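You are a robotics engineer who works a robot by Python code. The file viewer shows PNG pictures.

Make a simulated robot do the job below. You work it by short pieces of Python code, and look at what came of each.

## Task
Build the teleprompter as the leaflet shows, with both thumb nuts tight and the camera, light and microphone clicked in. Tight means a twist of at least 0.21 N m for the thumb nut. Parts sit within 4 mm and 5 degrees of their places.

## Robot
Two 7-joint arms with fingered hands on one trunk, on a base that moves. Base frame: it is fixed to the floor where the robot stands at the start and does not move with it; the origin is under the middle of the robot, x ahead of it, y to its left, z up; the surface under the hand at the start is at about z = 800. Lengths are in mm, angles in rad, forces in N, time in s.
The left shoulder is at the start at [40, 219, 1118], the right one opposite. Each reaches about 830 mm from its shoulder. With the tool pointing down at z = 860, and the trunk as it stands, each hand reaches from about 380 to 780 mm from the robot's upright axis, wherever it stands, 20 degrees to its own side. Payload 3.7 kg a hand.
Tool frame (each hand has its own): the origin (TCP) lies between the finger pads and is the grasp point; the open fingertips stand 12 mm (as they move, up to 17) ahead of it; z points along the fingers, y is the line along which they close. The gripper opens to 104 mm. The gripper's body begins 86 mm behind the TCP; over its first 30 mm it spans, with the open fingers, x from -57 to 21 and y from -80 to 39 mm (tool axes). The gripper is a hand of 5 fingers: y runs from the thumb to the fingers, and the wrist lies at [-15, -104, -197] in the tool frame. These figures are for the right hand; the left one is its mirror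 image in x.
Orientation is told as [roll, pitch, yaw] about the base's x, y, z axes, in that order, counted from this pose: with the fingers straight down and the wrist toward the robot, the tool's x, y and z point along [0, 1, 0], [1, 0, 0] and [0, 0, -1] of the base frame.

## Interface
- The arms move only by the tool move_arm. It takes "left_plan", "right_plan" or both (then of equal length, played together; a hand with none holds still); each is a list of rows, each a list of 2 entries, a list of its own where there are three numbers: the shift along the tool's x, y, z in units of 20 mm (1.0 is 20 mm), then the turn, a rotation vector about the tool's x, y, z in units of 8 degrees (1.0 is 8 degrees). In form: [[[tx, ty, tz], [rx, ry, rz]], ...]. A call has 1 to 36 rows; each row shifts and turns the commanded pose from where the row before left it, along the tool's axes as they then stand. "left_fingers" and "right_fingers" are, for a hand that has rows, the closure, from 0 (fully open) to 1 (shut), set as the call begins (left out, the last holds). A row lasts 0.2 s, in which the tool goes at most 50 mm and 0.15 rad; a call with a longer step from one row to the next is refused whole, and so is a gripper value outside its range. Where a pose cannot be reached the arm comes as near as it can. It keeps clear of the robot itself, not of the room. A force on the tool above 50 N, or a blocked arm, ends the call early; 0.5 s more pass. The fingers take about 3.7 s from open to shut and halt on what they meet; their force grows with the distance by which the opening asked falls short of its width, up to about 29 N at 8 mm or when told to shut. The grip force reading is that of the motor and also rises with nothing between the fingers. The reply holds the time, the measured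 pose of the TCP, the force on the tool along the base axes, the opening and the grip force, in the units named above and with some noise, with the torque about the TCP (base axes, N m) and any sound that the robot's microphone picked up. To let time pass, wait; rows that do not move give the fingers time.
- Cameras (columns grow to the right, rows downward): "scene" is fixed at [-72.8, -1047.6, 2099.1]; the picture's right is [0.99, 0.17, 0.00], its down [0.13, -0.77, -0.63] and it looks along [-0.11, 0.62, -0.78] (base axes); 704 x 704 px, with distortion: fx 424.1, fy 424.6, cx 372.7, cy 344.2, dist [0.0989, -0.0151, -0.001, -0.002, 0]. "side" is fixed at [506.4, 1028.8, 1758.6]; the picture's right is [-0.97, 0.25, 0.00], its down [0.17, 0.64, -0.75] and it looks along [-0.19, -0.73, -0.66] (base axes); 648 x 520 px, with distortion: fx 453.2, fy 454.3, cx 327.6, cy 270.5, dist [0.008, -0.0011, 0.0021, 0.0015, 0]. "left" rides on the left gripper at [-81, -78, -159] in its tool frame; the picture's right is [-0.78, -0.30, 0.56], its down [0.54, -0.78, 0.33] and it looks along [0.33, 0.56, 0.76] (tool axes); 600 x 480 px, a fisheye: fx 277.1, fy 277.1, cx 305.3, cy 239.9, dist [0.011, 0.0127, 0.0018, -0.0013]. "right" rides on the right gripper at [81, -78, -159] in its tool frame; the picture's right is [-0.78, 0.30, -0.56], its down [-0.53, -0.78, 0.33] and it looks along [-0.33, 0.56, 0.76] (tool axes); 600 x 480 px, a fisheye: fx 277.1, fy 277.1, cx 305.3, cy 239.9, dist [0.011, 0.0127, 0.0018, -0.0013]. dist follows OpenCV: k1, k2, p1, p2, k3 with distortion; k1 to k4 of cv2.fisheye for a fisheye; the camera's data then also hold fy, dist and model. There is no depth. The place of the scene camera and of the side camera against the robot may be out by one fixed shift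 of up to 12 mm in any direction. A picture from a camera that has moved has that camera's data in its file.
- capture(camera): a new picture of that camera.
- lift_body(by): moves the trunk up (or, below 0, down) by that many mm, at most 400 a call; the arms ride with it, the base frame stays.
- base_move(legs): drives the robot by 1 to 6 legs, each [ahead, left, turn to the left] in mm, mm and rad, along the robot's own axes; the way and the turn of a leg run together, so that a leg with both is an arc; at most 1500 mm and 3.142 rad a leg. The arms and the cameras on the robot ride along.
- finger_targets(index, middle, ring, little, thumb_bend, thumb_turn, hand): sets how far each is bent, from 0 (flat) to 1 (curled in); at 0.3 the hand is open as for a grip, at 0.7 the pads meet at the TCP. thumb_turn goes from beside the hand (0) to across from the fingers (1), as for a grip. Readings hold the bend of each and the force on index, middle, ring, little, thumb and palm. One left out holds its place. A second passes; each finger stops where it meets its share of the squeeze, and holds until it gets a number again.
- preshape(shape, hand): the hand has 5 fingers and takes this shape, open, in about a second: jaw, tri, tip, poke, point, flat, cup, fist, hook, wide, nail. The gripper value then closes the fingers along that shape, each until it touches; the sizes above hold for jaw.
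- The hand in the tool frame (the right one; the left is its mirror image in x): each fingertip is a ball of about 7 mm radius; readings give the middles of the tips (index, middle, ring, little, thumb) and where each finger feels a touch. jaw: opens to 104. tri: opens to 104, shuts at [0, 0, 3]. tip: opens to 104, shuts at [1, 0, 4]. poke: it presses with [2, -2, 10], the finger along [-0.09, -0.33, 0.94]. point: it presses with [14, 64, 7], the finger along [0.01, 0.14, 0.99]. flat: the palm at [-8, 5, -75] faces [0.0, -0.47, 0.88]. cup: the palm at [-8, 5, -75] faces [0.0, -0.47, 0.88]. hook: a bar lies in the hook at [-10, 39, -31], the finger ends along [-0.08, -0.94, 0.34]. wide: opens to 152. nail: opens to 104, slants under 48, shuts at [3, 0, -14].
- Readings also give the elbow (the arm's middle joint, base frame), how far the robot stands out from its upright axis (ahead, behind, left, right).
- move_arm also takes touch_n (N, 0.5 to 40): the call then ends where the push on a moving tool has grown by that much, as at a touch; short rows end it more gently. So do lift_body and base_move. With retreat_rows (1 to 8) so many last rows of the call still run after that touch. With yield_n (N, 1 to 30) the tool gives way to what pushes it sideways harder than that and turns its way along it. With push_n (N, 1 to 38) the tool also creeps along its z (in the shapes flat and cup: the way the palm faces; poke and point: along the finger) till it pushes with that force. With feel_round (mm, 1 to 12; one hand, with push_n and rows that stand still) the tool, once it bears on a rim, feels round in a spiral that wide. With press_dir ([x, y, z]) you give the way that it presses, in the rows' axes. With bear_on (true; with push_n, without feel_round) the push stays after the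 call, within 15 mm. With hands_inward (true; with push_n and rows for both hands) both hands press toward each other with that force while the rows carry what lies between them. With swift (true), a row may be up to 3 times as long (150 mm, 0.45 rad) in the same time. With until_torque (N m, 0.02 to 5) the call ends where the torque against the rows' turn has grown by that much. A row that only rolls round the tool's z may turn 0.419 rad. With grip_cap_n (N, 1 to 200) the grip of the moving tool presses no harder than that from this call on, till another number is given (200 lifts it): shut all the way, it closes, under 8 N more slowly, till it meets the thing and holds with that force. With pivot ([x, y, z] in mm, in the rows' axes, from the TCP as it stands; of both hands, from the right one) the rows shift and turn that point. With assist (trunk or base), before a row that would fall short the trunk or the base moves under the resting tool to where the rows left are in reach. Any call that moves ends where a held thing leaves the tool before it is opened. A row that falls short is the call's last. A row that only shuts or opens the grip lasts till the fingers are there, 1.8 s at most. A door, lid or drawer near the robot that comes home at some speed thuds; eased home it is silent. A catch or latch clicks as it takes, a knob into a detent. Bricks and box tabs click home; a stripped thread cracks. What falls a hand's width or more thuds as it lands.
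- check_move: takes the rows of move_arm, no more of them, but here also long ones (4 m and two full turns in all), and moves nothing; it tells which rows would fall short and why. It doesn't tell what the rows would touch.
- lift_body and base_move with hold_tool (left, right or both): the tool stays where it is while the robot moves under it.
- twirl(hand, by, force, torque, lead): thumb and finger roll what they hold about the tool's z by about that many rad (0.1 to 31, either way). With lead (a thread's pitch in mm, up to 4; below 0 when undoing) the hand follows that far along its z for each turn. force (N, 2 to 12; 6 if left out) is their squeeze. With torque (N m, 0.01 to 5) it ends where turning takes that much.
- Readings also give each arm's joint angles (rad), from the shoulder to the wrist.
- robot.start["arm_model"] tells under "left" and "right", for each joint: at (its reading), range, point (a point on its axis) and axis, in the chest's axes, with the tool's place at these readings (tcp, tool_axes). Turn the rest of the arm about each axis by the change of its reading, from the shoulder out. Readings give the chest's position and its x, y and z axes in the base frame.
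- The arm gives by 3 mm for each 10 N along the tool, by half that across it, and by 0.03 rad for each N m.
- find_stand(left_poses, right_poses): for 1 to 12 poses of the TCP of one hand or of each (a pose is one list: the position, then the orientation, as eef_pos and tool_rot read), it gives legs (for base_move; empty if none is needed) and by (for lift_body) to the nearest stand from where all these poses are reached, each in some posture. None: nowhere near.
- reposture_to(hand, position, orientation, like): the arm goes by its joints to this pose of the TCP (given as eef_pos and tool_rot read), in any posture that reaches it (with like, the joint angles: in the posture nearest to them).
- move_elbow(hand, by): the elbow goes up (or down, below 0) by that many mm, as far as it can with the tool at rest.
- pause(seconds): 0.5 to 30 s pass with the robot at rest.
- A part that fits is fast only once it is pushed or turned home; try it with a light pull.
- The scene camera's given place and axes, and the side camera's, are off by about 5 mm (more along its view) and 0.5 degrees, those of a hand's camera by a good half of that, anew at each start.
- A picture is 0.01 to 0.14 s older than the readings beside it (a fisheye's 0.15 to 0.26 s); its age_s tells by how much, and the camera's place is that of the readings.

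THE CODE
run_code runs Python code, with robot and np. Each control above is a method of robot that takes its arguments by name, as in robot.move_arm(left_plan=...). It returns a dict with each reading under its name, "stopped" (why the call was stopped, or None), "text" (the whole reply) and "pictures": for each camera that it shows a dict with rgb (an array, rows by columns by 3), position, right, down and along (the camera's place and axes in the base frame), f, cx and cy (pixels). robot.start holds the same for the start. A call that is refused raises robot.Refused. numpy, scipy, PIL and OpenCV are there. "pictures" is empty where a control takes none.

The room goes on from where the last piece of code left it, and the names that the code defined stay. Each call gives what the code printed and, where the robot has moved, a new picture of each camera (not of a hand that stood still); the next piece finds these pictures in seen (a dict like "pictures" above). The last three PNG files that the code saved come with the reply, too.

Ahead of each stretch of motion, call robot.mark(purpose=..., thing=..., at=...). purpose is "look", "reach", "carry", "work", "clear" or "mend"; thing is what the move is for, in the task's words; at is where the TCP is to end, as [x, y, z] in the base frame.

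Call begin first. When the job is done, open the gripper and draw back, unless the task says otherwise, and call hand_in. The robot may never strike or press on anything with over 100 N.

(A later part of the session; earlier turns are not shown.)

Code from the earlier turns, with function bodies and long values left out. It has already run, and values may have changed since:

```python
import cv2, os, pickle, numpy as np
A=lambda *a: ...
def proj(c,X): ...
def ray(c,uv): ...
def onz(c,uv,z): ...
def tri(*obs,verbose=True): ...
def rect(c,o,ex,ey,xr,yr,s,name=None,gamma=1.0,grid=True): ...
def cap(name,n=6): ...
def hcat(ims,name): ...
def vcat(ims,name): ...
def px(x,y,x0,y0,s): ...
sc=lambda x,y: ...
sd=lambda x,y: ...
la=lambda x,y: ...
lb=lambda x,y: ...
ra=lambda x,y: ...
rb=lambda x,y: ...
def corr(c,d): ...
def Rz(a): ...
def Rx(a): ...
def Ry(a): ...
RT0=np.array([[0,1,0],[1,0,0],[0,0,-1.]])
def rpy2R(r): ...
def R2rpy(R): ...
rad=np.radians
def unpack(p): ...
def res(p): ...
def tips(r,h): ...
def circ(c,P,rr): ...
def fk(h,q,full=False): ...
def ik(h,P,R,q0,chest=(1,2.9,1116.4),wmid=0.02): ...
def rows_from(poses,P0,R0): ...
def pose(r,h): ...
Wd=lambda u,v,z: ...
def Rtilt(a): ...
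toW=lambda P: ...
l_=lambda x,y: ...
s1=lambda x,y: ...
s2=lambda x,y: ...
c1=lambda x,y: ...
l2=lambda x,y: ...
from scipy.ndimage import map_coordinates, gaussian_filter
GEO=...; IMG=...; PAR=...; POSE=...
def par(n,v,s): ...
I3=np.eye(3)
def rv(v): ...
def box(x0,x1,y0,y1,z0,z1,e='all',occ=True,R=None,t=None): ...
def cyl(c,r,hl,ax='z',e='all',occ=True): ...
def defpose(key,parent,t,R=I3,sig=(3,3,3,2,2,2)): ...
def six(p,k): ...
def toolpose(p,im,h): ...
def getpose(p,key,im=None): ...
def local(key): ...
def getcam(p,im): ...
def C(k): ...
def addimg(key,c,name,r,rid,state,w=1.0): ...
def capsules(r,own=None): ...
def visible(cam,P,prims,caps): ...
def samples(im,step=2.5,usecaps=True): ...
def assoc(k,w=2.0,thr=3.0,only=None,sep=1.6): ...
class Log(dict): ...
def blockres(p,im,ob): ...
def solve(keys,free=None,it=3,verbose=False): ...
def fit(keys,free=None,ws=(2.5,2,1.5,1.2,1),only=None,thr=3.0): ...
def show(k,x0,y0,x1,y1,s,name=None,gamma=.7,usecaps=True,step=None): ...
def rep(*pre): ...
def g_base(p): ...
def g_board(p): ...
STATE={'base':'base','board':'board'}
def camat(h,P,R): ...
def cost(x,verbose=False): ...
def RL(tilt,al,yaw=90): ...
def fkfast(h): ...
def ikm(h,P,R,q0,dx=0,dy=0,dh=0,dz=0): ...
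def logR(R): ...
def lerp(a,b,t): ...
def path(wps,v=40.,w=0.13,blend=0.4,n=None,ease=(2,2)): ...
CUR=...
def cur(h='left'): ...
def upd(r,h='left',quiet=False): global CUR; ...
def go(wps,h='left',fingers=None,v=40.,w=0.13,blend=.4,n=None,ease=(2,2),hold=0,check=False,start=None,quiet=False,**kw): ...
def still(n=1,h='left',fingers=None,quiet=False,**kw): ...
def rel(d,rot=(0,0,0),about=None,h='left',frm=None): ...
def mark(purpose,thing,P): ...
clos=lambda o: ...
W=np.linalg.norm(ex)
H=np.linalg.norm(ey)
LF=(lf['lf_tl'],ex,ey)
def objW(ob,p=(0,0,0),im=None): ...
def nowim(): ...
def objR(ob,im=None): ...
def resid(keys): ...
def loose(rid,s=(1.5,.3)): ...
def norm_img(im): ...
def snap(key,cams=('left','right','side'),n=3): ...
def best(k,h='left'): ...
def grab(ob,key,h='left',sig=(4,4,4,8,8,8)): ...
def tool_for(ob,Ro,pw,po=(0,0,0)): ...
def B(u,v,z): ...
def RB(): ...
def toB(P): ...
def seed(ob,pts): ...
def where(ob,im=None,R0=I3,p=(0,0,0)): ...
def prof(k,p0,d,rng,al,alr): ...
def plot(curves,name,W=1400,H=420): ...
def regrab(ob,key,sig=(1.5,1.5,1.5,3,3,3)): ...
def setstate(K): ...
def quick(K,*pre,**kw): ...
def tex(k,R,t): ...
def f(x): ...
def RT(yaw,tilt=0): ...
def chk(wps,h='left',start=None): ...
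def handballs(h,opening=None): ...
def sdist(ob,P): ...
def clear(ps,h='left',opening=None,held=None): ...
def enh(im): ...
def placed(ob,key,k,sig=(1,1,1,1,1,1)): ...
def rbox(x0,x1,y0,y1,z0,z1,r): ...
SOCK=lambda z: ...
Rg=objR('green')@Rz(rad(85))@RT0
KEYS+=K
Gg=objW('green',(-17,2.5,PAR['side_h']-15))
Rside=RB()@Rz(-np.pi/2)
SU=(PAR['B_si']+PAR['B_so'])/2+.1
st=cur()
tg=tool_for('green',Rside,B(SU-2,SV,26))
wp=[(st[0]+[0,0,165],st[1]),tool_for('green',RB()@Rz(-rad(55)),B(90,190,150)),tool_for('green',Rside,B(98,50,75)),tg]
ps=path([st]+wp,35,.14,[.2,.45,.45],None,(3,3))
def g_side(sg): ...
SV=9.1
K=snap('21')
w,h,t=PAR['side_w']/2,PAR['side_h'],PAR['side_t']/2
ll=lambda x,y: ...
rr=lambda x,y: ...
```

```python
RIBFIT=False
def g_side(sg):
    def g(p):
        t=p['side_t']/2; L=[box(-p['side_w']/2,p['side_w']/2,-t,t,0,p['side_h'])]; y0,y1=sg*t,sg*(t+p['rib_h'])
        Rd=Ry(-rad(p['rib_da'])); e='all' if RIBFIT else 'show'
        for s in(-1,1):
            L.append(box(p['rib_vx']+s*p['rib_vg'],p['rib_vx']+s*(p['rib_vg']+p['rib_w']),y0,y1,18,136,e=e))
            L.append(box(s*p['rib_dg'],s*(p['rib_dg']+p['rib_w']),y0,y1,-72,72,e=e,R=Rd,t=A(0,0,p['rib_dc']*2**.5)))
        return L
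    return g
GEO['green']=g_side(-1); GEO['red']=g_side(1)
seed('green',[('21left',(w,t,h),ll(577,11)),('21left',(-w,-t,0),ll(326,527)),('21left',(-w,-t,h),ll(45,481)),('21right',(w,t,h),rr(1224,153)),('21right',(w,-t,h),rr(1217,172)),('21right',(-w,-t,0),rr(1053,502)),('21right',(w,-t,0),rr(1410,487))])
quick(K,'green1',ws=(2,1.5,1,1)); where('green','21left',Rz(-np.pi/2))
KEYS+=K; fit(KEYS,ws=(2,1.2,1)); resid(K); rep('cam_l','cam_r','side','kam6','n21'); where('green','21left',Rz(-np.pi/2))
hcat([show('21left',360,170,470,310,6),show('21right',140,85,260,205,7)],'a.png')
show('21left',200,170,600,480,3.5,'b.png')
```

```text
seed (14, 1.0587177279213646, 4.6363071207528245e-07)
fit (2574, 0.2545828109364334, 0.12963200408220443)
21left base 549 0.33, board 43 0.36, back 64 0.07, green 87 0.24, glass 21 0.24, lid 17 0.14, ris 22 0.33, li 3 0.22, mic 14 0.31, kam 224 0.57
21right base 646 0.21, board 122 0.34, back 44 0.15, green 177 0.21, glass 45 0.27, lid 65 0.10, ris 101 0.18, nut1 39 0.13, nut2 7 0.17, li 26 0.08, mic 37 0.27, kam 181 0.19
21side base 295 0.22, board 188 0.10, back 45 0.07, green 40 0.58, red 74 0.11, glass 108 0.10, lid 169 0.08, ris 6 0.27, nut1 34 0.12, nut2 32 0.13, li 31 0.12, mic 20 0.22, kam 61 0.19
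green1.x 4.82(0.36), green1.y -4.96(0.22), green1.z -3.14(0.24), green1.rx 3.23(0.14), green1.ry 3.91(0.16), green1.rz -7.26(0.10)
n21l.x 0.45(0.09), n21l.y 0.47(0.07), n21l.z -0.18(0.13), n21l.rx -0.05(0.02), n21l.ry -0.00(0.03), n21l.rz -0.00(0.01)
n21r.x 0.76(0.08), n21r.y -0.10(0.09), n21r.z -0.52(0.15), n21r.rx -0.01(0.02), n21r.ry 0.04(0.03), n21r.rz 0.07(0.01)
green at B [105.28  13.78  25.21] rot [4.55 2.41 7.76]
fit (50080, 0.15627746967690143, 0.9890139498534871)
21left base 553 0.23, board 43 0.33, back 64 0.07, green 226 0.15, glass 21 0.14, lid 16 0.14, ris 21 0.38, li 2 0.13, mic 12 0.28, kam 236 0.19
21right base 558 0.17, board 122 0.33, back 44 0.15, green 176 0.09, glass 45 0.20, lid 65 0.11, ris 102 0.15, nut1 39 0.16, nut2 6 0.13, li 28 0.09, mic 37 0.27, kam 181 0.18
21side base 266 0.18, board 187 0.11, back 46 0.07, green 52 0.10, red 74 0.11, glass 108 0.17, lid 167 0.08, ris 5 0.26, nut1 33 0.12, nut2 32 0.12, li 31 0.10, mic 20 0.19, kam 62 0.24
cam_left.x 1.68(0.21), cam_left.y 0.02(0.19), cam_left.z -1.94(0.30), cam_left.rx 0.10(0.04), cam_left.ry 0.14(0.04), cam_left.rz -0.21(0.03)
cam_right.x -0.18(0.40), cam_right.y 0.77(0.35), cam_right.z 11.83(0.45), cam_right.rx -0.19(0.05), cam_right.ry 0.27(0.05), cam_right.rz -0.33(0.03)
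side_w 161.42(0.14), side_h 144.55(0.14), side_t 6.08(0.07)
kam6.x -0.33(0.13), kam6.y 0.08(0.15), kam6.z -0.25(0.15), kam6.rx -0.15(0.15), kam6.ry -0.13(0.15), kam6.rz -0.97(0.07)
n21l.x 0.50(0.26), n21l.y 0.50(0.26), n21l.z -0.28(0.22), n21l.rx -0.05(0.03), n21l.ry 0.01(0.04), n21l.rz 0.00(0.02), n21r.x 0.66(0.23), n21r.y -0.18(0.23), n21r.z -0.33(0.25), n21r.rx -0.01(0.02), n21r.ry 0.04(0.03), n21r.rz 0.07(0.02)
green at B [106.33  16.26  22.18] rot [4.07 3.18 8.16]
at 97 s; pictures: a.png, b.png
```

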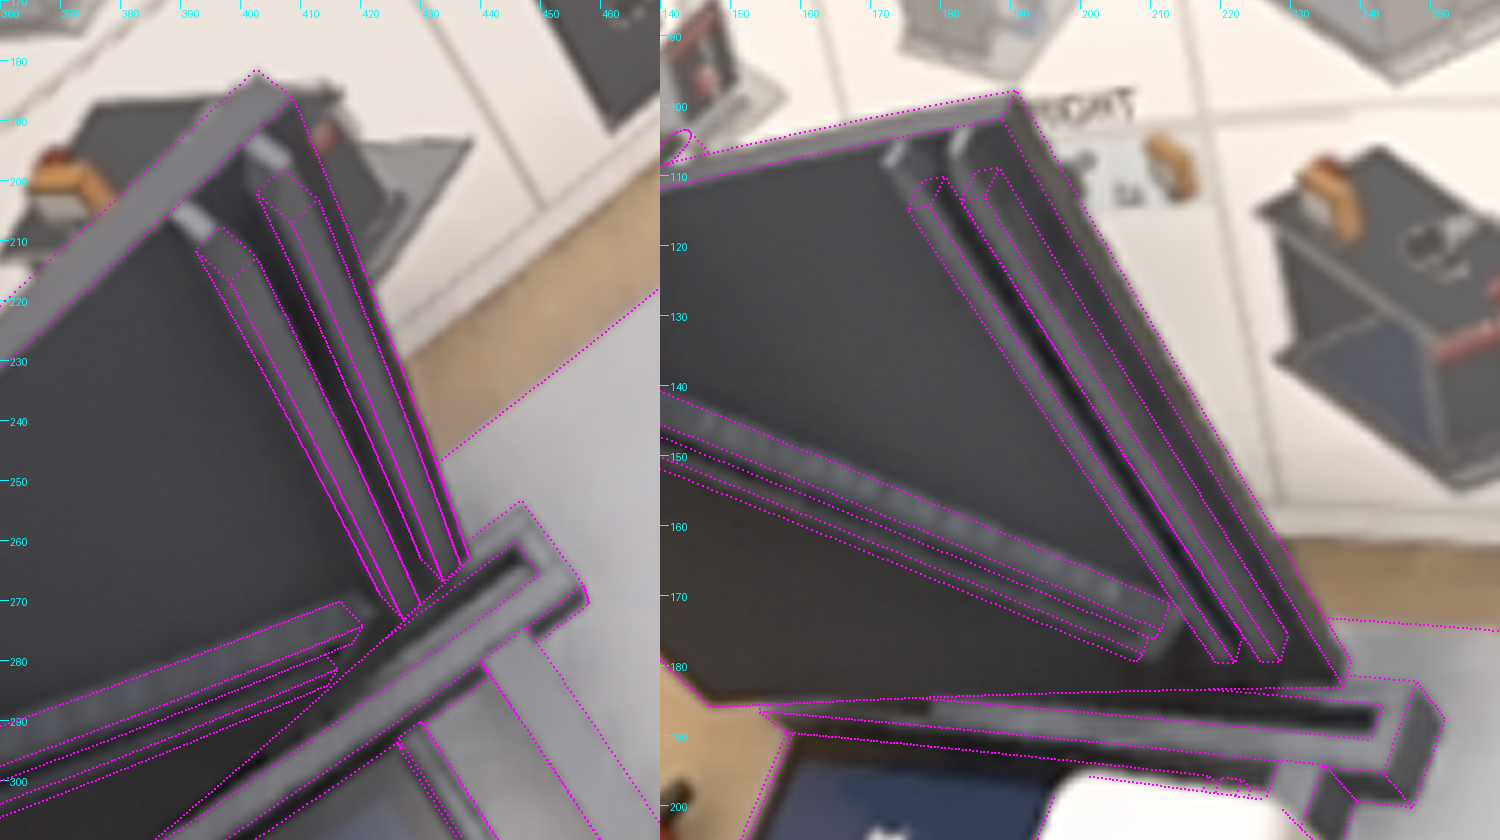

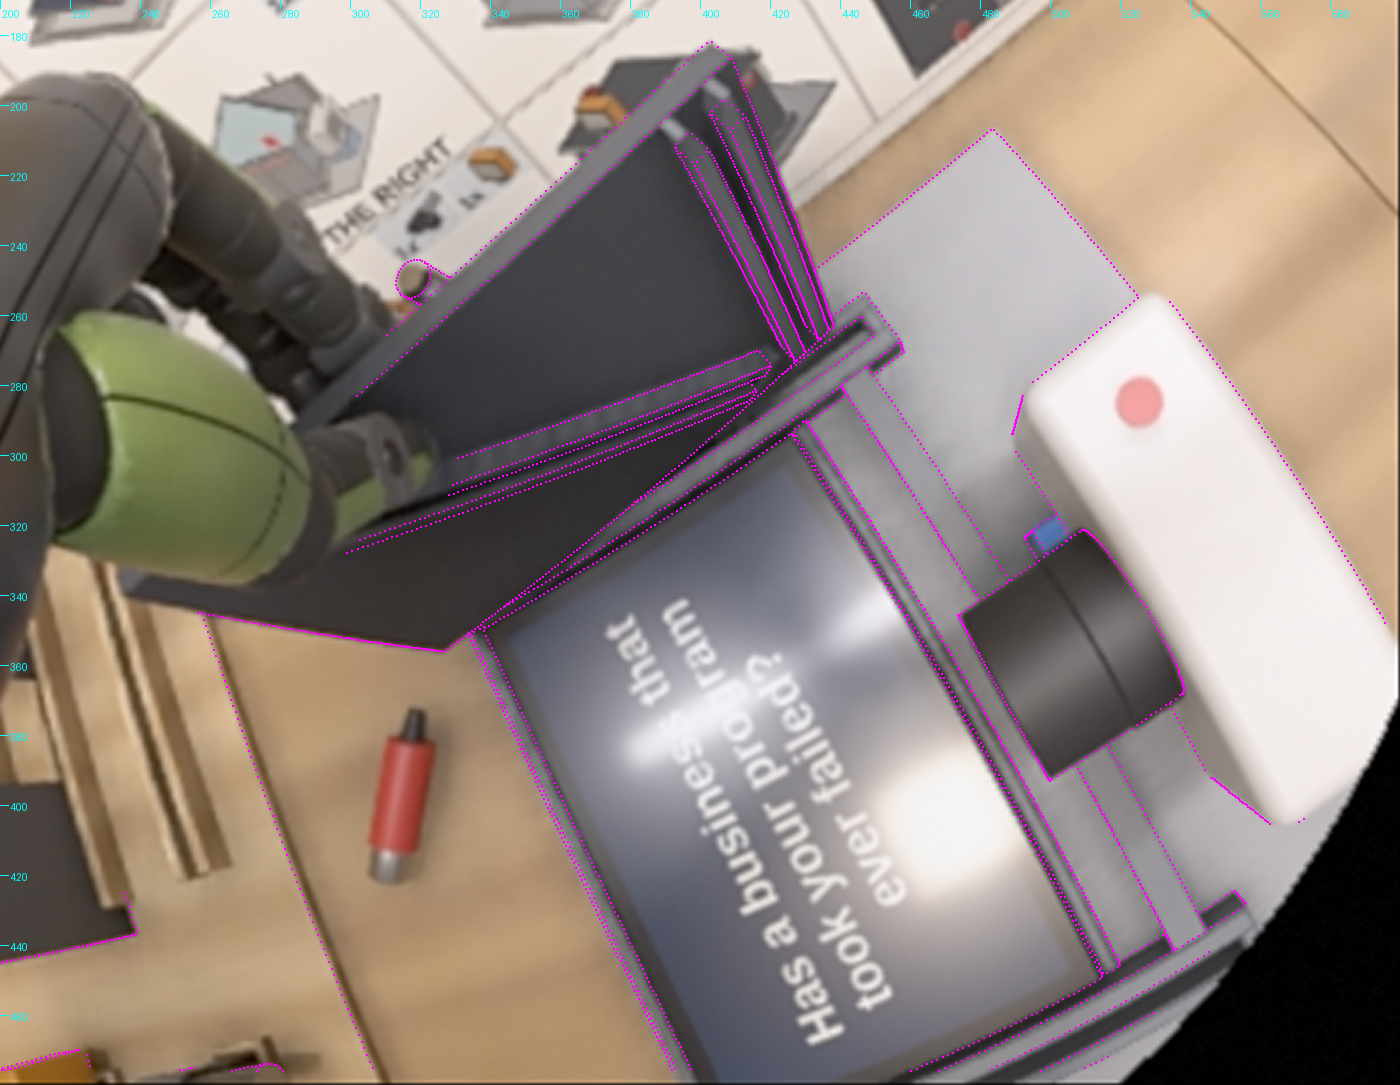

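```python
def coarse(ob,K,sr=4,st=1.5,n=2500,about=(0,0,3)):
    key=STATE[ob]; Rl,tl=local(key); data=[]; c0=A(about)
    for k in K:
        im=IMG[k]; S_,s,eid,q,t=samples(im,step=4); G_=GEO[ob](PAR); sel=np.array([S_[e][0]==ob and S_[e][6] for e in eid])
        if sel.sum()<5: continue
        Pl=A([G_[S_[e][1]][1]+G_[S_[e][1]][3]@(x*G_[S_[e][1]][2]) for e,x in zip(eid[sel],s[sel])])@Rl.T+tl
        nn=np.stack([-t[sel,1],t[sel,0]],1); gs={}
        for sg in(2.5,1.2):
            g=np.sqrt(np.maximum(im['g'],0))*16; gs[sg]=np.concatenate([gaussian_filter(g,(sg,sg,0),order=(0,1,0)),gaussian_filter(g,(sg,sg,0),order=(1,0,0))],2)*sg
        data.append((C(k),getpose(PAR,POSE[key][0],im),Pl,nn,gs))
    def score(x,sg):
        Q=rv(rad(x[3:])); tot=0
        for cam,(Rp,tp),Pl,nn,gs in data:
            q=proj(cam,((Pl-c0)@Q.T+c0+x[:3])@Rp.T+tp); g=gs[sg]; i=np.clip(np.round(q).astype(int),0,[g.shape[1]-1,g.shape[0]-1]); v=g[i[:,1],i[:,0]]
            m=np.linalg.norm(v[:,:3]*nn[:,:1]+v[:,3:]*nn[:,1:],axis=1); tot+=(m/(m+15)).sum()
        return tot
    rg=np.random.default_rng(1); sd=A(st,st,st,sr,sr,sr); Xs=rg.normal(size=(n,6))*sd; Xs[0]=0
    for sg,f in((2.5,.35),(2.5,.2),(1.2,.12),(1.2,.06),(1.2,0)):
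        sc=A([score(x,sg)-.5*np.sum((x/sd)**2) for x in Xs]); b=Xs[np.argsort(-sc)[:15]]
        Xs=np.concatenate([b,np.repeat(b,50,0)+rg.normal(size=(750,6))*sd*f])
    x=b[0]; Q=rv(rad(x[3:])); print('coarse',x.round(1),round(score(np.zeros(6),1.2)),round(score(x,1.2)))
    defpose(key,POSE[key][0],Q@(tl-c0)+c0+x[:3],Q@Rl,(3,3,3,3,3,3))
def look(tag,ob,R0=I3,p=(0,0,0),cams=('left','right','side'),sr=2,st=1,also=()):
    K=snap(tag,cams); key=ob+'_'+tag; regrab(ob,key); setstate(K)
    fit(K,free=lambda k:k.startswith(('n'+tag+'l.','n'+tag+'r.')),only=[o for o in STATE if o!=ob],ws=(2.5,1.5,1))
    if sr: coarse(ob,K,sr,st)
    quick(K,key,*also,ws=(2.5,2,1.5,1,1)); where(ob,K[0],R0,p); return K
tg=tool_for('green',Rside,B(SU,SV,19))
go([tg],start=best('21left'),v=8,w=.05,hold=3,ease=(1,1))
K=look('22','green',Rz(-np.pi/2))
hcat([show('22left',220,160,490,400,3),show('22right',80,60,280,240,4)],'a.png')
```

```text
left t 98.6 W [107.9  24.5 960.8] rot [-0.051, -0.056, -0.129] F [-0.6 -0.4 -1.5] T [ 0.05 -0.01 -0.02] open 0.0 grip 28.9 ff [18.9, 4.9, 4.7, 0.2, 28.6, 0.0] 
   q [1.662, 0.449, -1.876, 1.669, 0.922, -1.004, 1.388] chest [4.4, -2.1, 1209.2] stop None
    ['left_mean force: [0.27, -0.22, -1.43]', 'left_touch: [[-6.8, 4.3, 5.2], [9.3, 1.5, 2.8], [25.4, -1.7, 0.7], -, [0.4, -2.8, 2.8]]', 'right_mean force: [0.07, 0.08, -0.03]', "left joints allow a turn about the tool's z of: [0.698, -2.094]"]
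fit (1941, 0.17499227507675413, 0.027432054725694096)
coarse [-0.   0.2  0.8  0.8 -1.   1.9] 167 218
fit (2424, 0.16499478810235174, 0.020022297987574374)
22left base 348 0.16, board 41 0.21, back 39 0.21, green 233 0.13, ris 26 0.28, kam 237 0.24
22right base 593 0.18, board 125 0.33, back 44 0.13, green 200 0.09, glass 67 0.21, lid 55 0.11, ris 102 0.17, nut1 40 0.15, nut2 6 0.16, li 28 0.08, mic 38 0.28, kam 182 0.18
22side base 277 0.19, board 188 0.11, back 45 0.07, green 20 0.22, red 74 0.10, glass 108 0.15, lid 167 0.07, ris 5 0.26, nut1 33 0.12, nut2 32 0.12, li 31 0.08, mic 20 0.28, kam 51 0.24
green_22.x 0.44(0.28), green_22.y 0.37(0.17), green_22.z -0.48(0.21), green_22.rx -0.23(0.10), green_22.ry 0.16(0.13), green_22.rz 0.29(0.07)
n22l.x 1.18(0.08), n22l.y 0.59(0.06), n22l.z -0.29(0.11), n22l.rx -0.00(0.03), n22l.ry -0.03(0.03), n22l.rz -0.10(0.02)
n22r.x 0.64(0.08), n22r.y 0.00(0.08), n22r.z -0.31(0.13), n22r.rx -0.04(0.02), n22r.ry 0.02(0.03), n22r.rz 0.09(0.01)
green at B [105.5    7.77  19.99] rot [-0.45  0.76 -2.55]
at 99 s; pictures: scene, left, side, a.png
```

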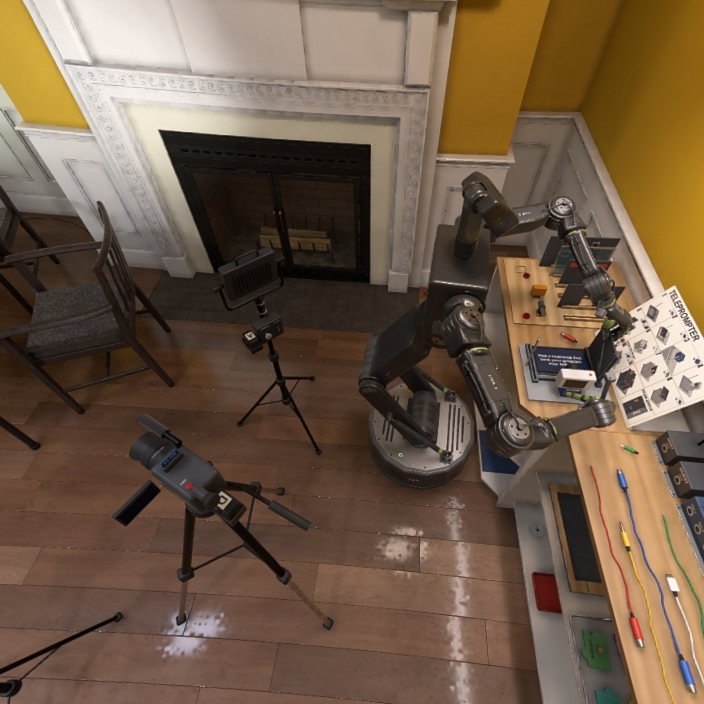

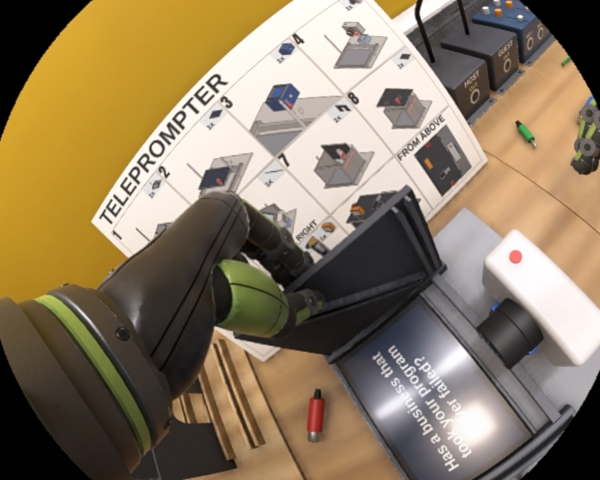

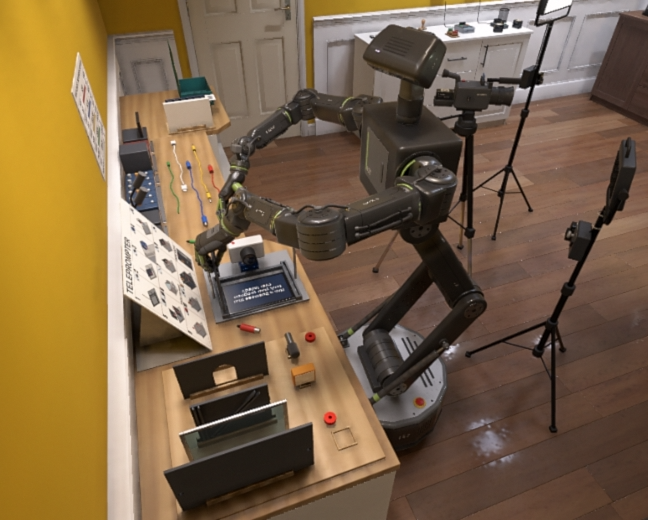

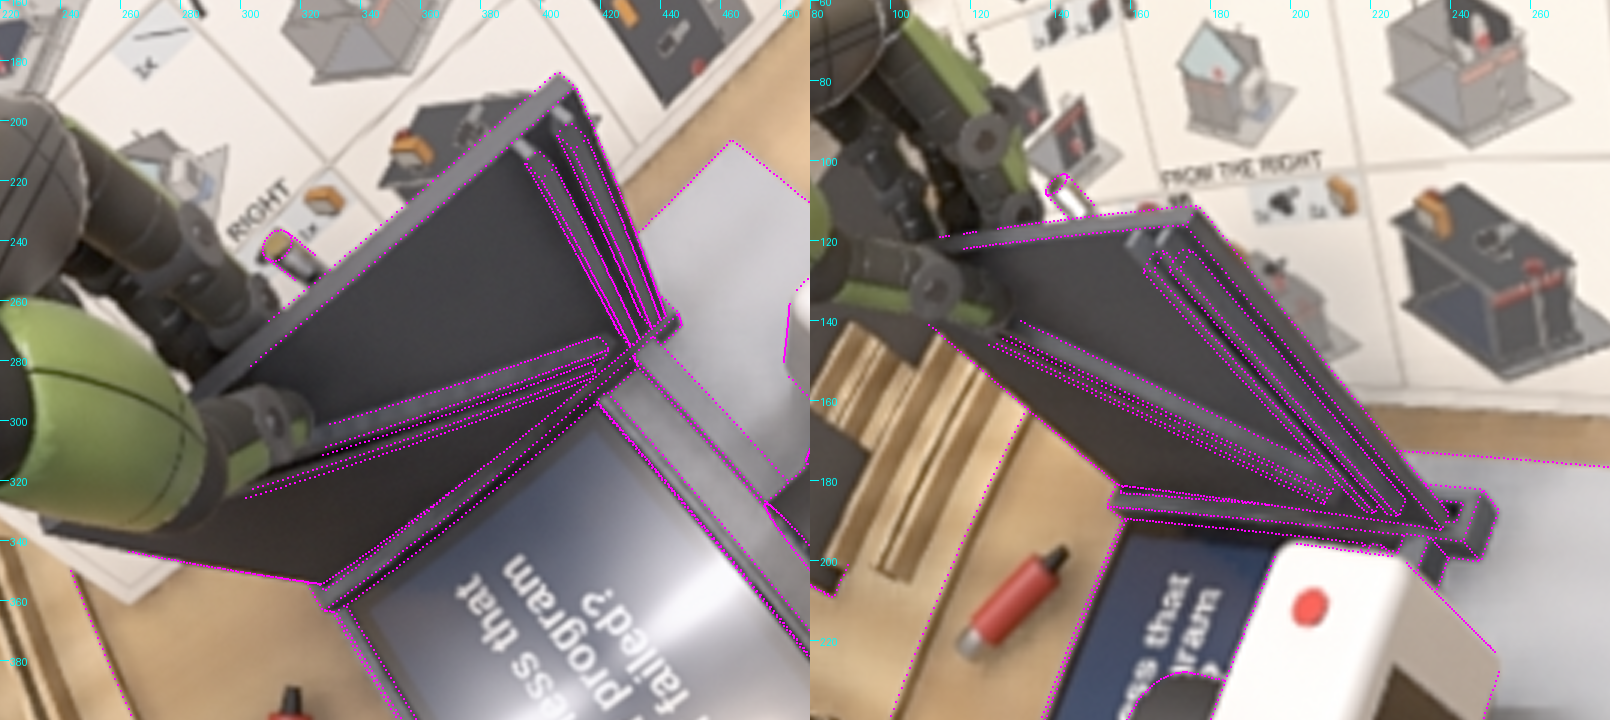

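```python
tg=tool_for('green',Rside,B(SU,SV,16.5))
go([tg],start=best('22left'),v=4,w=.025,hold=3,ease=(0,0))
K=look('23','green',Rz(-np.pi/2),sr=1,st=.5)
```

```text
left t 99.7 W [109.6  26.5 957.1] rot [-0.044, -0.068, -0.084] F [ 0.4 -0.6 -1.9] T [0.05 0.01 0.03] open 0.0 grip 28.9 ff [18.8, 4.9, 4.6, 0.2, 28.6, 0.1] 
   q [1.651, 0.436, -1.878, 1.674, 0.878, -1.044, 1.454] chest [4.4, -2.0, 1209.2] stop None
    ['left_mean force: [-0.3, -0.03, -1.36]', 'left_touch: [[-6.2, 4.1, 5.0], [8.7, 1.2, 3.1], [25.4, -1.4, 0.2], -, [0.3, -3.6, 3.0]]', 'right_mean force: [0.18, 0.27, 0.01]', "left joints allow a turn about the tool's z of: [0.698, -2.094]"]
fit (1955, 0.1688227337070124, 0.023800969093526653)
coarse [-0.3 -0.   0.1  0.3 -0.3  0.1] 221 228
fit (2340, 0.15454646924988272, 0.02529730953135954)
23left base 321 0.14, board 41 0.22, back 66 0.13, green 195 0.12, glass 1 0.42, ris 23 0.50, kam 249 0.28
23right base 577 0.18, board 124 0.32, back 43 0.13, green 172 0.08, glass 65 0.17, lid 53 0.11, ris 101 0.15, nut1 39 0.11, nut2 6 0.11, li 28 0.09, mic 37 0.24, kam 183 0.17
23side base 272 0.20, board 187 0.11, back 45 0.07, green 16 0.15, red 74 0.11, glass 108 0.15, lid 167 0.07, ris 5 0.28, nut1 33 0.13, nut2 32 0.13, li 31 0.14, mic 20 0.24, kam 50 0.23
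green_23.x 0.48(0.36), green_23.y 0.31(0.27), green_23.z -0.12(0.24), green_23.rx -0.17(0.15), green_23.ry 0.08(0.16), green_23.rz -0.01(0.07)
n23l.x 0.86(0.08), n23l.y 0.10(0.06), n23l.z 0.16(0.11), n23l.rx -0.05(0.03), n23l.ry -0.03(0.03), n23l.rz -0.04(0.02)
n23r.x 0.69(0.08), n23r.y -0.14(0.08), n23r.z -0.28(0.14), n23r.rx -0.02(0.02), n23r.ry 0.02(0.03), n23r.rz 0.07(0.01)
green at B [108.58   8.69  15.94] rot [-0.39  0.12  0.04]
at 100 s; pictures: scene, left, side
```

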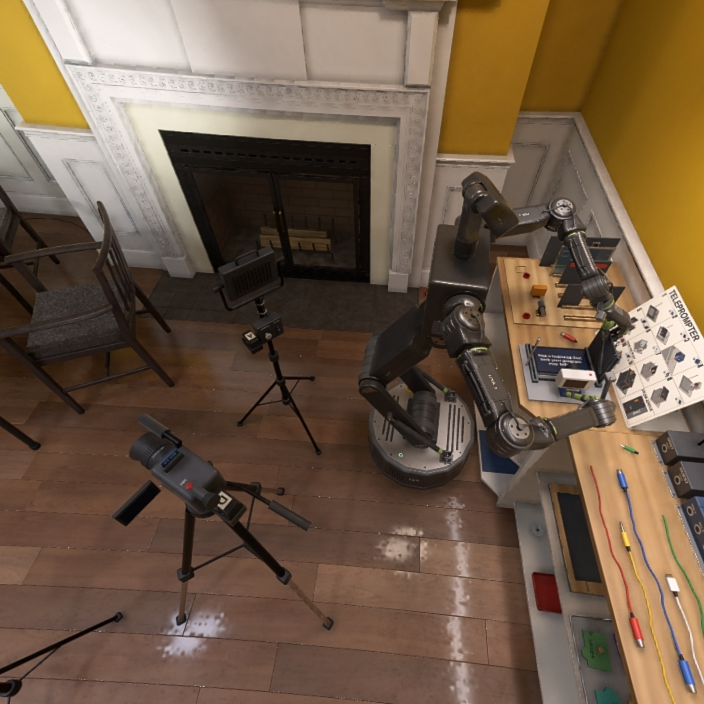

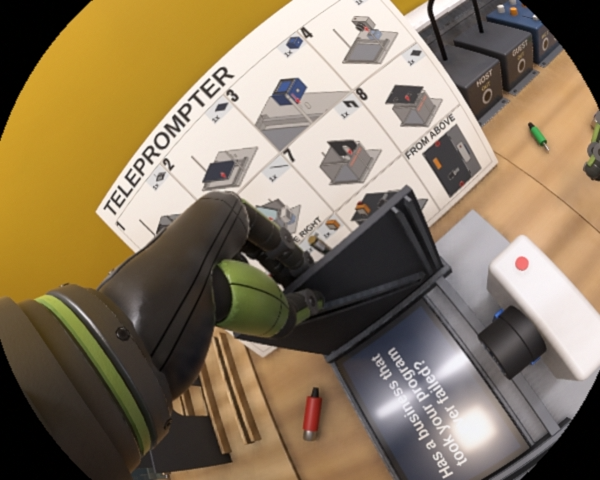

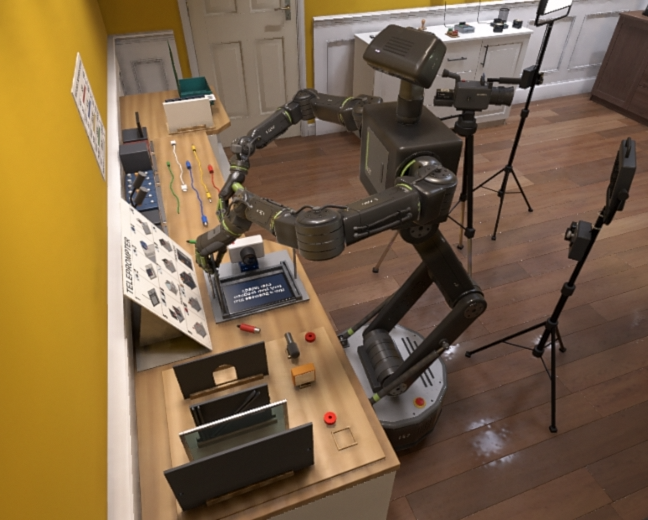

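```python
go([tool_for('green',Rside,B(SU,SV,13)),tool_for('green',Rside,B(SU,SV,-2.5))],start=best('23left'),v=3.5,w=.02,blend=.2,touch_n=6,ease=(1,1),hold=2)
K=look('24','green',Rz(-np.pi/2),sr=1,st=.5)
```

```text
left t 101.7 W [110.7  24.5 940.9] rot [-0.041, -0.067, -0.083] F [ 0.3 -0.8 -0.4] T [ 0.04 -0.01  0.  ] open 0.0 grip 29.2 ff [18.7, 5.1, 4.8, 0.1, 28.7, 0.0] 
   q [1.614, 0.429, -1.885, 1.658, 0.84, -1.028, 1.47] chest [4.2, -2.2, 1209.3] stop None
    ['left_mean force: [-0.05, -0.33, -0.24]', 'left_touch: [[-7.0, 4.2, 5.0], [8.5, 1.1, 3.6], [26.3, -1.8, 0.1], -, [1.0, -3.5, 3.2]]', 'right_mean force: [-0.04, 0.1, -0.08]', "left joints allow a turn about the tool's z of: [0.698, -1.92]"]
fit (2003, 0.1778010319859011, 0.025107999272286123)
coarse [-0.3  0.  -0.2 -0.2  0.5  0.1] 163 165
fit (2363, 0.15887139356962213, 0.02365990522989707)
24left base 371 0.16, board 41 0.18, back 68 0.16, green 186 0.11, ris 22 0.45, kam 246 0.25
24right base 613 0.18, board 125 0.28, back 41 0.15, green 156 0.09, glass 44 0.19, lid 37 0.07, ris 102 0.14, nut1 40 0.17, nut2 6 0.17, li 27 0.08, mic 37 0.27, kam 183 0.19
24side base 250 0.24, board 187 0.12, back 45 0.07, green 18 0.09, red 74 0.11, glass 108 0.15, lid 169 0.08, ris 5 0.28, nut1 33 0.13, nut2 32 0.13, li 31 0.08, mic 20 0.29, kam 48 0.23
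green_24.x 0.05(0.39), green_24.y -0.38(0.33), green_24.z 0.23(0.26), green_24.rx 0.16(0.17), green_24.ry -0.11(0.17), green_24.rz -0.01(0.07)
n24l.x 0.30(0.06), n24l.y 0.55(0.05), n24l.z -0.57(0.10), n24l.rx -0.06(0.02), n24l.ry -0.03(0.03), n24l.rz -0.08(0.02)
n24r.x 0.70(0.08), n24r.y -0.09(0.08), n24r.z -0.37(0.14), n24r.rx -0.03(0.02), n24r.ry 0.01(0.03), n24r.rz 0.10(0.01)
green at B [109.2    8.84  -0.79] rot [ 0.01 -0.03 -0.09]
at 102 s; pictures: scene, left, side
```

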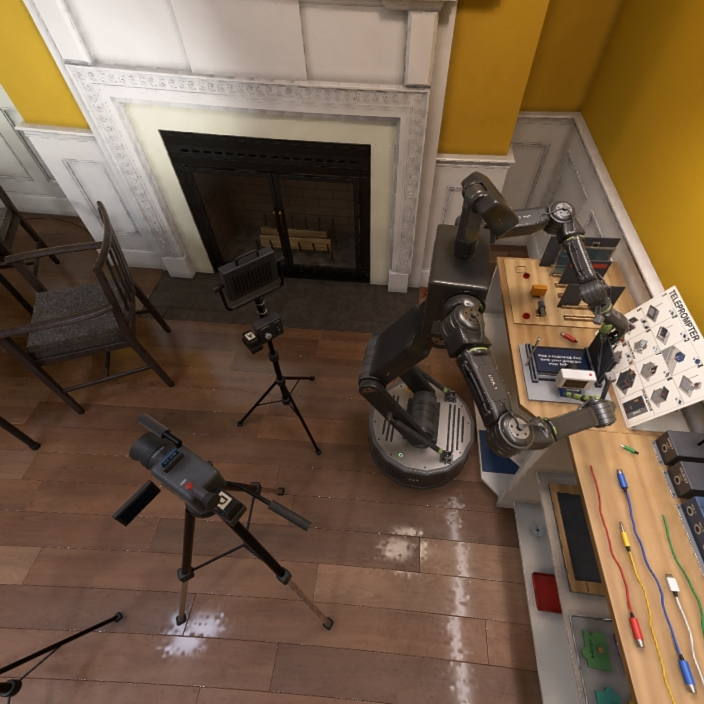

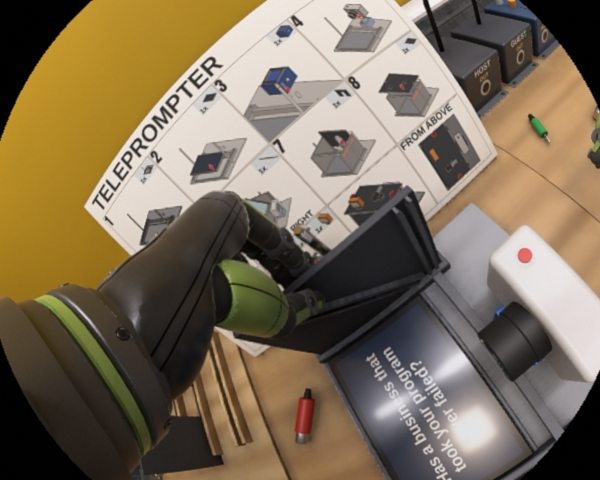

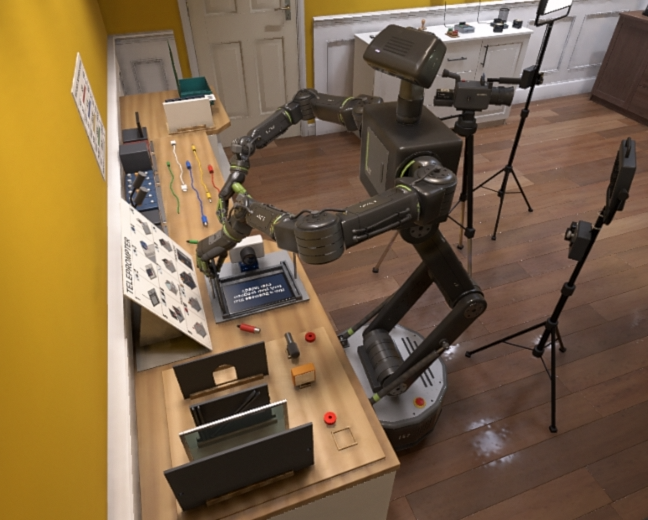

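```python
KEYS+=['23left','23right','24left']
defpose('green2','base',(109,8.9,0),Rz(-np.pi/2),(1,1,.3,.3,3,.5)); STATE['green']='green2'
st=best('24left')
Gr=objW('red',(29,2,PAR['side_h']-16)); Rr_=objR('red')@Ry(-rad(7))@Rz(rad(82))@RT0; print(toB(Gr))
wp=[(st[0]+[0,0,55],st[1]),(Gr+[0,0,75],Rr_),(Gr+[0,0,32],Rr_)]
ps=path([st]+wp,40,.145,.45,None,(2,3)); clear([st]+ps+[(Gr,Rr_)],opening=28)
Rl=Rr_.T@objR('red'); tl=Rr_.T@(objW('red')-Gr)
tf=lambda Ro,pw:(pw-(Ro@Rl.T)@tl,Ro@Rl.T)
wp2=[(Gr,Rr_),(Gr+[0,0,150],Rr_),tf(RB()@Rz(-rad(45)),B(0,230,140)),tf(Rside,B(-95,40,70)),tf(Rside,B(-109,9,26)),tf(Rside,B(-109,9,0))]
chk(wp+wp2)
print(ikm('left',*wp2[-2],A(1.7,.5,-1.6,1.3,1.2,-1.7,1.8),dz=90))
```

```text
[176.505 448.051 124.622]
hand clearance: base 5.1@0, back 59.2@10, green 9.4@2, red 8.2@17, glass 10.2@17 of 18
every row is in reach
(array([ 1.763,  0.241, -1.923,  2.262,  0.863, -1.43 ,  2.163]), np.float64(0.2516789317254946))
at 102 s; pictures: scene, side
```

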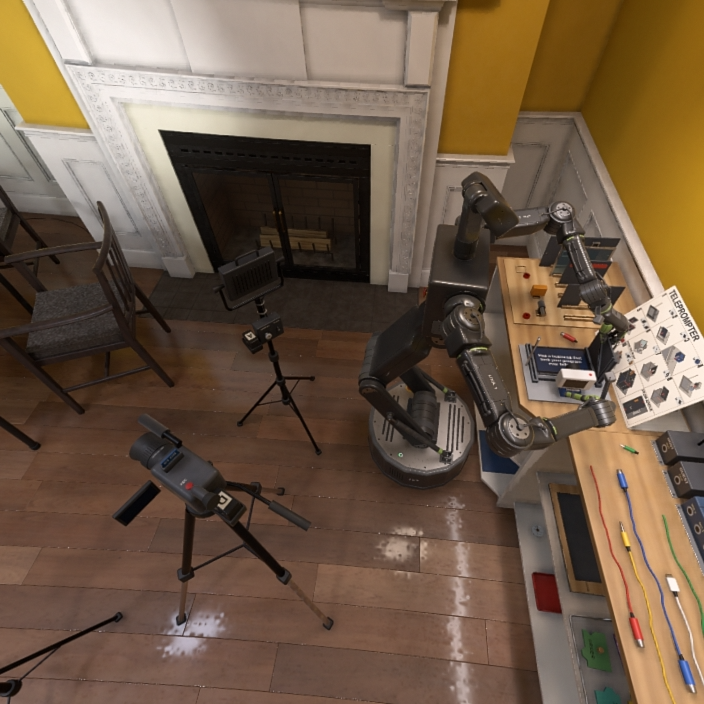

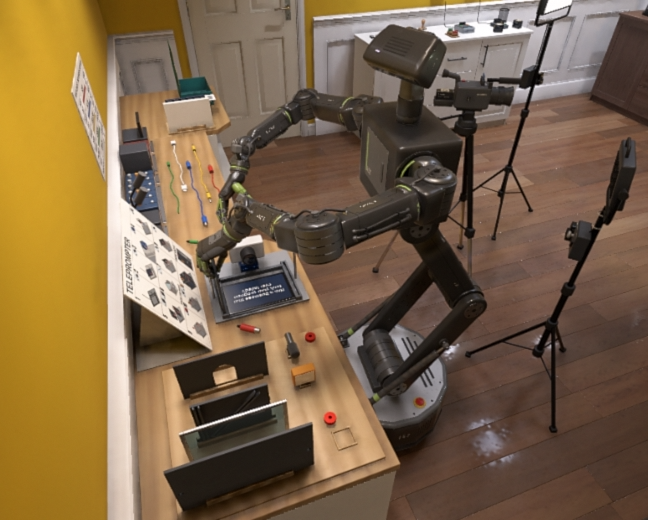

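```python
Gr=objW('red',(29.5,0.5,PAR['side_h']-16))
mark('clear','green side panel',wp[0][0])
still(1,fingers=clos(28))
mark('reach','red side panel',Gr)
wp=[(st[0]+[0,0,60],st[1]),(Gr+[0,0,85],Rr_),(Gr,Rr_)]
ps=path([st]+wp,36,.145,.45,None,(2,4)); clear(ps,opening=28)
go(wp,start=st,v=36,w=.145,blend=.45,ease=(2,4))
err=toB(cur()[0])-toB(Gr); print(err)
if np.linalg.norm(err)<4.5:
    still(1,fingers=1.0); print(CUR['left_fingertips'])
K=snap('25'); quick(K,'green2'); where('green',None,Rz(-np.pi/2))
```

```text
left t 103.0 W [112.2  24.6 939.2] rot [-0.033, -0.065, -0.083] F [0.7 0.2 0.1] T [-0.01 -0.02  0.01] open 30.0 grip 0.1 ff [0.0, 0.0, 0.0, 0.0, 0.0, 0.0] 
   q [1.614, 0.422, -1.887, 1.649, 0.845, -1.033, 1.461] chest [4.1, -2.1, 1209.2] stop None
    ['left_mean force: [-0.1, -0.17, -0.02]', 'right_mean force: [0.19, 0.17, 0.23]', "left joints allow a turn about the tool's z of: [0.698, -1.92]"]
hand clearance: base 5.1@1, green 9.5@1, red 9.7@17, glass 11.7@18, leaf -49.4@18 of 19
left t 107.7 W [178.2 446.  939.3] rot [-0.12, -0.029, 1.525] F [-0.4 -0.5 -0.3] T [ 0.03  0.05 -0.03] open 29.8 grip 0.1 ff [0.1, 0.1, 0.0, 0.1, 0.1, 0.0] 
   q [1.59, 0.791, -1.894, 1.136, 1.031, -1.436, 2.033] chest [3.0, -0.5, 1208.3] stop None
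    ["left joints allow a turn about the tool's z of: [1.396, -0.698]"]
[-0.446  0.884  3.486]
left t 109.8 W [178.1 446.1 939. ] rot [-0.117, -0.029, 1.524] F [-0.1  0.7 -0.9] T [ 0.09 -0.04 -0.11] open 0.0 grip 29.4 ff [14.9, 9.2, 3.5, 0.1, 27.2, 0.0] 
   q [1.59, 0.791, -1.895, 1.138, 1.031, -1.436, 2.033] chest [3.0, -0.4, 1208.3] stop None
    ['left_mean force: [0.03, 0.11, -0.02]', 'left_touch: [[-6.8, 1.5, 3.6], [13.2, -2.1, 4.0], [27.0, -5.0, 0.9], -, [0.7, -6.1, 2.6]]', 'right_mean force: [0.06, -0.14, 0.13]', "left joints allow a turn about the tool's z of: [1.396, -0.698]"]
[[-5.6, 5.4, 3.6], [12.8, 2.1, 4.1], [28.1, 1.1, 1.1], [41.8, 1.7, -12.3], [-0.4, -11.2, 1.5]]
fit (1574, 0.15838820487254335, 0.011459381129501955)
25left 
25right base 616 0.18, board 147 0.35, back 58 0.09, green 200 0.10, red 3 0.50, glass 82 0.18, lid 81 0.10, ris 100 0.16, nut1 33 0.16, nut2 7 0.16, li 28 0.14, mic 38 0.29, kam 181 0.15
25side base 4 0.51, board 150 0.09, red 34 0.20, glass 108 0.15, lid 167 0.08, nut2 32 0.14, li 9 0.05, kam 12 0.27
green2.x 0.04(0.47), green2.y -0.44(0.60), green2.z -0.09(0.26), green2.rx 0.07(0.14), green2.ry -0.21(0.19), green2.rz -0.11(0.11)
n25l.x 0.00(0.70), n25l.y 0.00(0.70), n25l.z 0.00(0.70), n25l.rx 0.00(0.05), n25l.ry 0.00(0.05), n25l.rz 0.00(0.05)
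n25r.x 0.23(0.08), n25r.y -0.57(0.08), n25r.z 0.24(0.15), n25r.rx 0.03(0.02), n25r.ry -0.00(0.02), n25r.rz 0.00(0.01)
green at B [109.04   8.46  -0.09] rot [ 0.07 -0.21 -0.11]
at 110 s; pictures: scene, left, side
```

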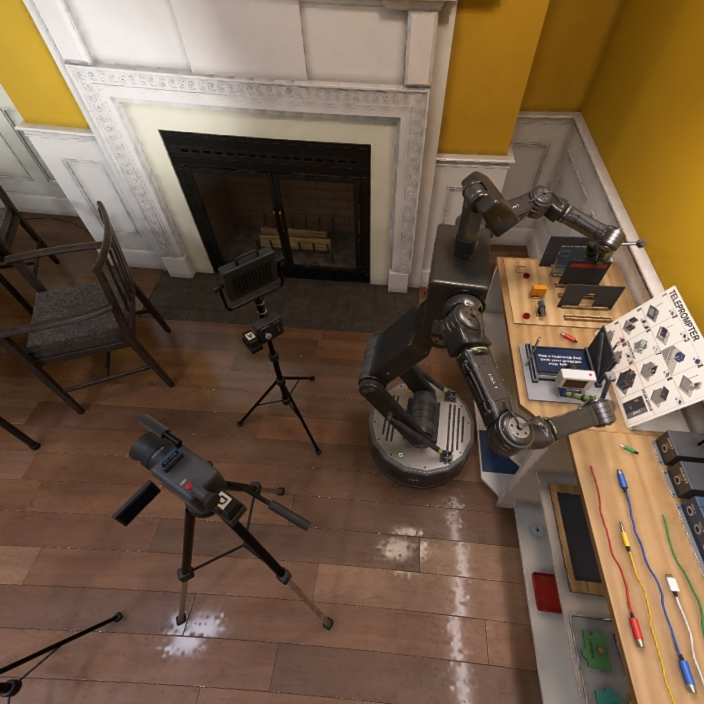

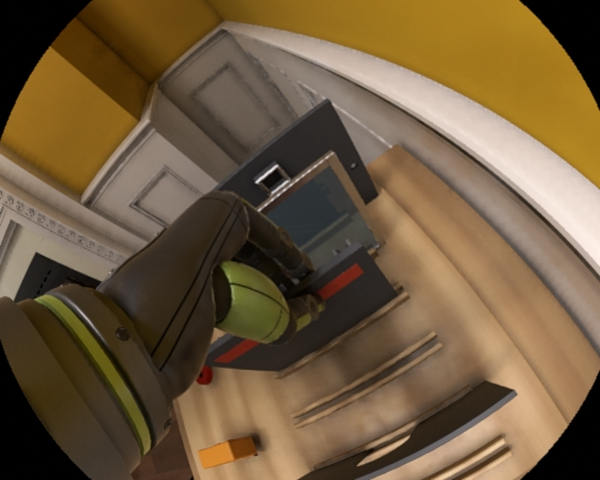

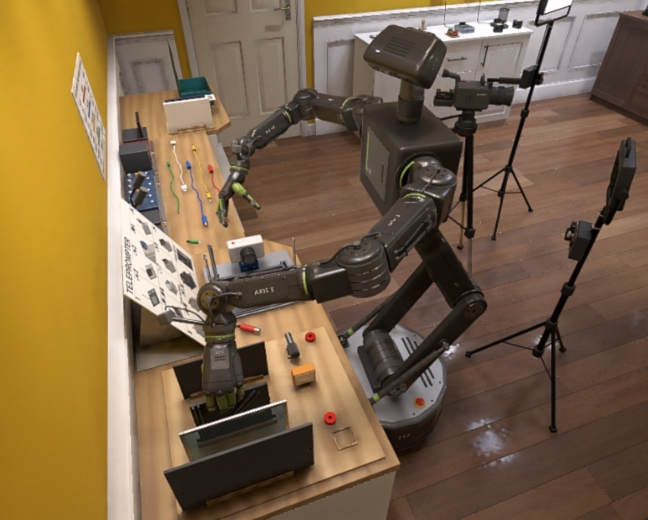

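```python
_R=np.stack([LF[1],LF[2],np.cross(LF[1],LF[2])],1); U_,_,V_=np.linalg.svd(_R); LEAFBOX=[box(-3,423,-3,302,0,2,e=None,R=U_@V_,t=LF[0].copy())]
GEO['leaf']=lambda p:LEAFBOX
import io,contextlib,re
def safe(ps,m=2,**kw):
    b=io.StringIO()
    with contextlib.redirect_stdout(b): clear(ps,**kw)
    print(b.getvalue(),end=''); v=[float(x) for x in re.findall(r' (-?[\d.]+)@',b.getvalue())]
    assert not v or min(v)>m,'too close'
grab('red','red1',sig=(1,1.5,.7,2,.5,2)); setstate(K); quick(K,'red1'); where('red','25left'); KEYS+=['25left','25right']
st=best('25left')
tg=tool_for('red',Rside,B(-SU+4,SV,32))
wp=[(st[0]+[0,0,170],st[1]),tool_for('red',RB()@Rz(-rad(45)),B(10,250,160)),tool_for('red',Rside,B(-85,45,85)),tg]
kw=dict(v=35,w=.14,blend=[.25,.45,.45],ease=(3,3))
ps=go(wp,start=st,check=True,**kw); safe(ps[1:],held='red')
mark('carry','red side panel',tg[0]-[0,0,32])
go(wp,start=st,hold=4,**kw)
K=look('26','red',Rz(-np.pi/2),sr=4,st=1.5)
hcat([show('26left',190,180,450,420,3),show('26right',0,270,240,450,3.6)],'a.png')
```

```text
fit (2555, 0.12910840104909288, 0.09198316142215932)
25left board 155 0.09, back 242 0.08, red 205 0.10, glass 112 0.20, lid 151 0.13, nut2 44 0.16, li 41 0.40
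25right base 616 0.18, board 128 0.33, back 58 0.09, green 201 0.11, glass 82 0.18, lid 81 0.08, ris 100 0.15, nut1 33 0.15, nut2 7 0.17, li 28 0.13, mic 37 0.27, kam 184 0.16
25side base 4 0.51, board 191 0.10, back 45 0.08, red 50 0.21, glass 109 0.15, lid 167 0.08, nut1 33 0.13, nut2 32 0.14, li 30 0.11, mic 20 0.24, kam 12 0.27
red1.x 1.29(0.23), red1.y -0.05(0.45), red1.z -0.80(0.48), red1.rx -0.39(0.23), red1.ry 0.08(0.13), red1.rz -0.30(0.14)
n25l.x 0.55(0.07), n25l.y 0.02(0.06), n25l.z -1.07(0.08), n25l.rx 0.00(0.03), n25l.ry -0.03(0.02), n25l.rz 0.07(0.02)
n25r.x 0.23(0.07), n25r.y -0.57(0.07), n25r.z 0.23(0.13), n25r.rx 0.03(0.02), n25r.ry -0.00(0.02), n25r.rz 0.00(0.01)
red at B [147.42 446.91  -4.54] rot [ 0.73 -0.08  0.39]
24 rows; every row is in reach
hand clearance: base 11.6@22, glass 27.6@0 of 23
red clearance: base 15.3@22, board 13.5@0, back 37.0@10, glass 52.0@3, kam 45.2@21, tabin 25.3@22 of 23
left t 116.2 W [-101.6  -24.6  974. ] rot [-0.12, -0.019, -0.045] F [-0.1 -0.8 -2. ] T [-0.07 -0.04 -0.02] open 0.0 grip 29.0 ff [16.8, 8.6, 3.2, 0.0, 28.5, 0.0] 
   q [1.689, 0.272, -1.84, 2.264, 0.845, -1.503, 2.087] chest [3.4, -1.5, 1210.9] stop None
    ['left_mean force: [-0.08, -0.01, -1.78]', 'left_touch: [[-7.3, 0.9, 3.5], [10.7, -1.7, 3.5], [26.8, -5.0, 1.2], -, [-0.1, -5.7, 2.0]]', 'right_mean force: [-0.04, 0.04, 0.15]', "left joints allow a turn about the tool's z of: [1.222, -1.222]"]
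fit (2133, 0.2010404754969864, 0.01159955630063435)
coarse [-0.5 -1.3 -0.1 -0.3 -3.  -3.2] 95 177
fit (2629, 0.1923632109699816, 0.022000823835040546)
26left base 390 0.25, board 57 0.20, back 3 0.19, green 125 0.41, red 283 0.12, ris 7 0.42, nut1 48 0.10, kam 161 0.23
26right base 427 0.22, board 75 0.40, back 65 0.12, green 194 0.10, red 137 0.20, glass 111 0.18, lid 105 0.09, ris 102 0.15, nut1 40 0.15, nut2 6 0.14, li 28 0.13, mic 36 0.27, kam 183 0.16
26side base 248 0.18, board 189 0.10, back 44 0.07, green 9 0.12, red 46 0.32, glass 112 0.15, lid 170 0.07, ris 4 0.26, nut1 33 0.12, nut2 32 0.13, li 31 0.06, mic 20 0.24, kam 60 0.23
red_26.x 0.23(0.12), red_26.y -1.83(0.16), red_26.z -0.52(0.17), red_26.rx 0.84(0.07), red_26.ry 0.40(0.08), red_26.rz -0.03(0.06)
n26l.x -0.58(0.10), n26l.y -1.32(0.08), n26l.z 0.25(0.14), n26l.rx 0.01(0.03), n26l.ry -0.02(0.03), n26l.rz -0.11(0.02)
n26r.x 0.09(0.08), n26r.y 0.57(0.08), n26r.z 0.70(0.14), n26r.rx -0.02(0.02), n26r.ry 0.05(0.03), n26r.rz -0.02(0.01)
red at B [-110.89   -0.8    31.53] rot [-2.55  1.08  3.57]
at 116 s; pictures: scene, left, side, a.png
```

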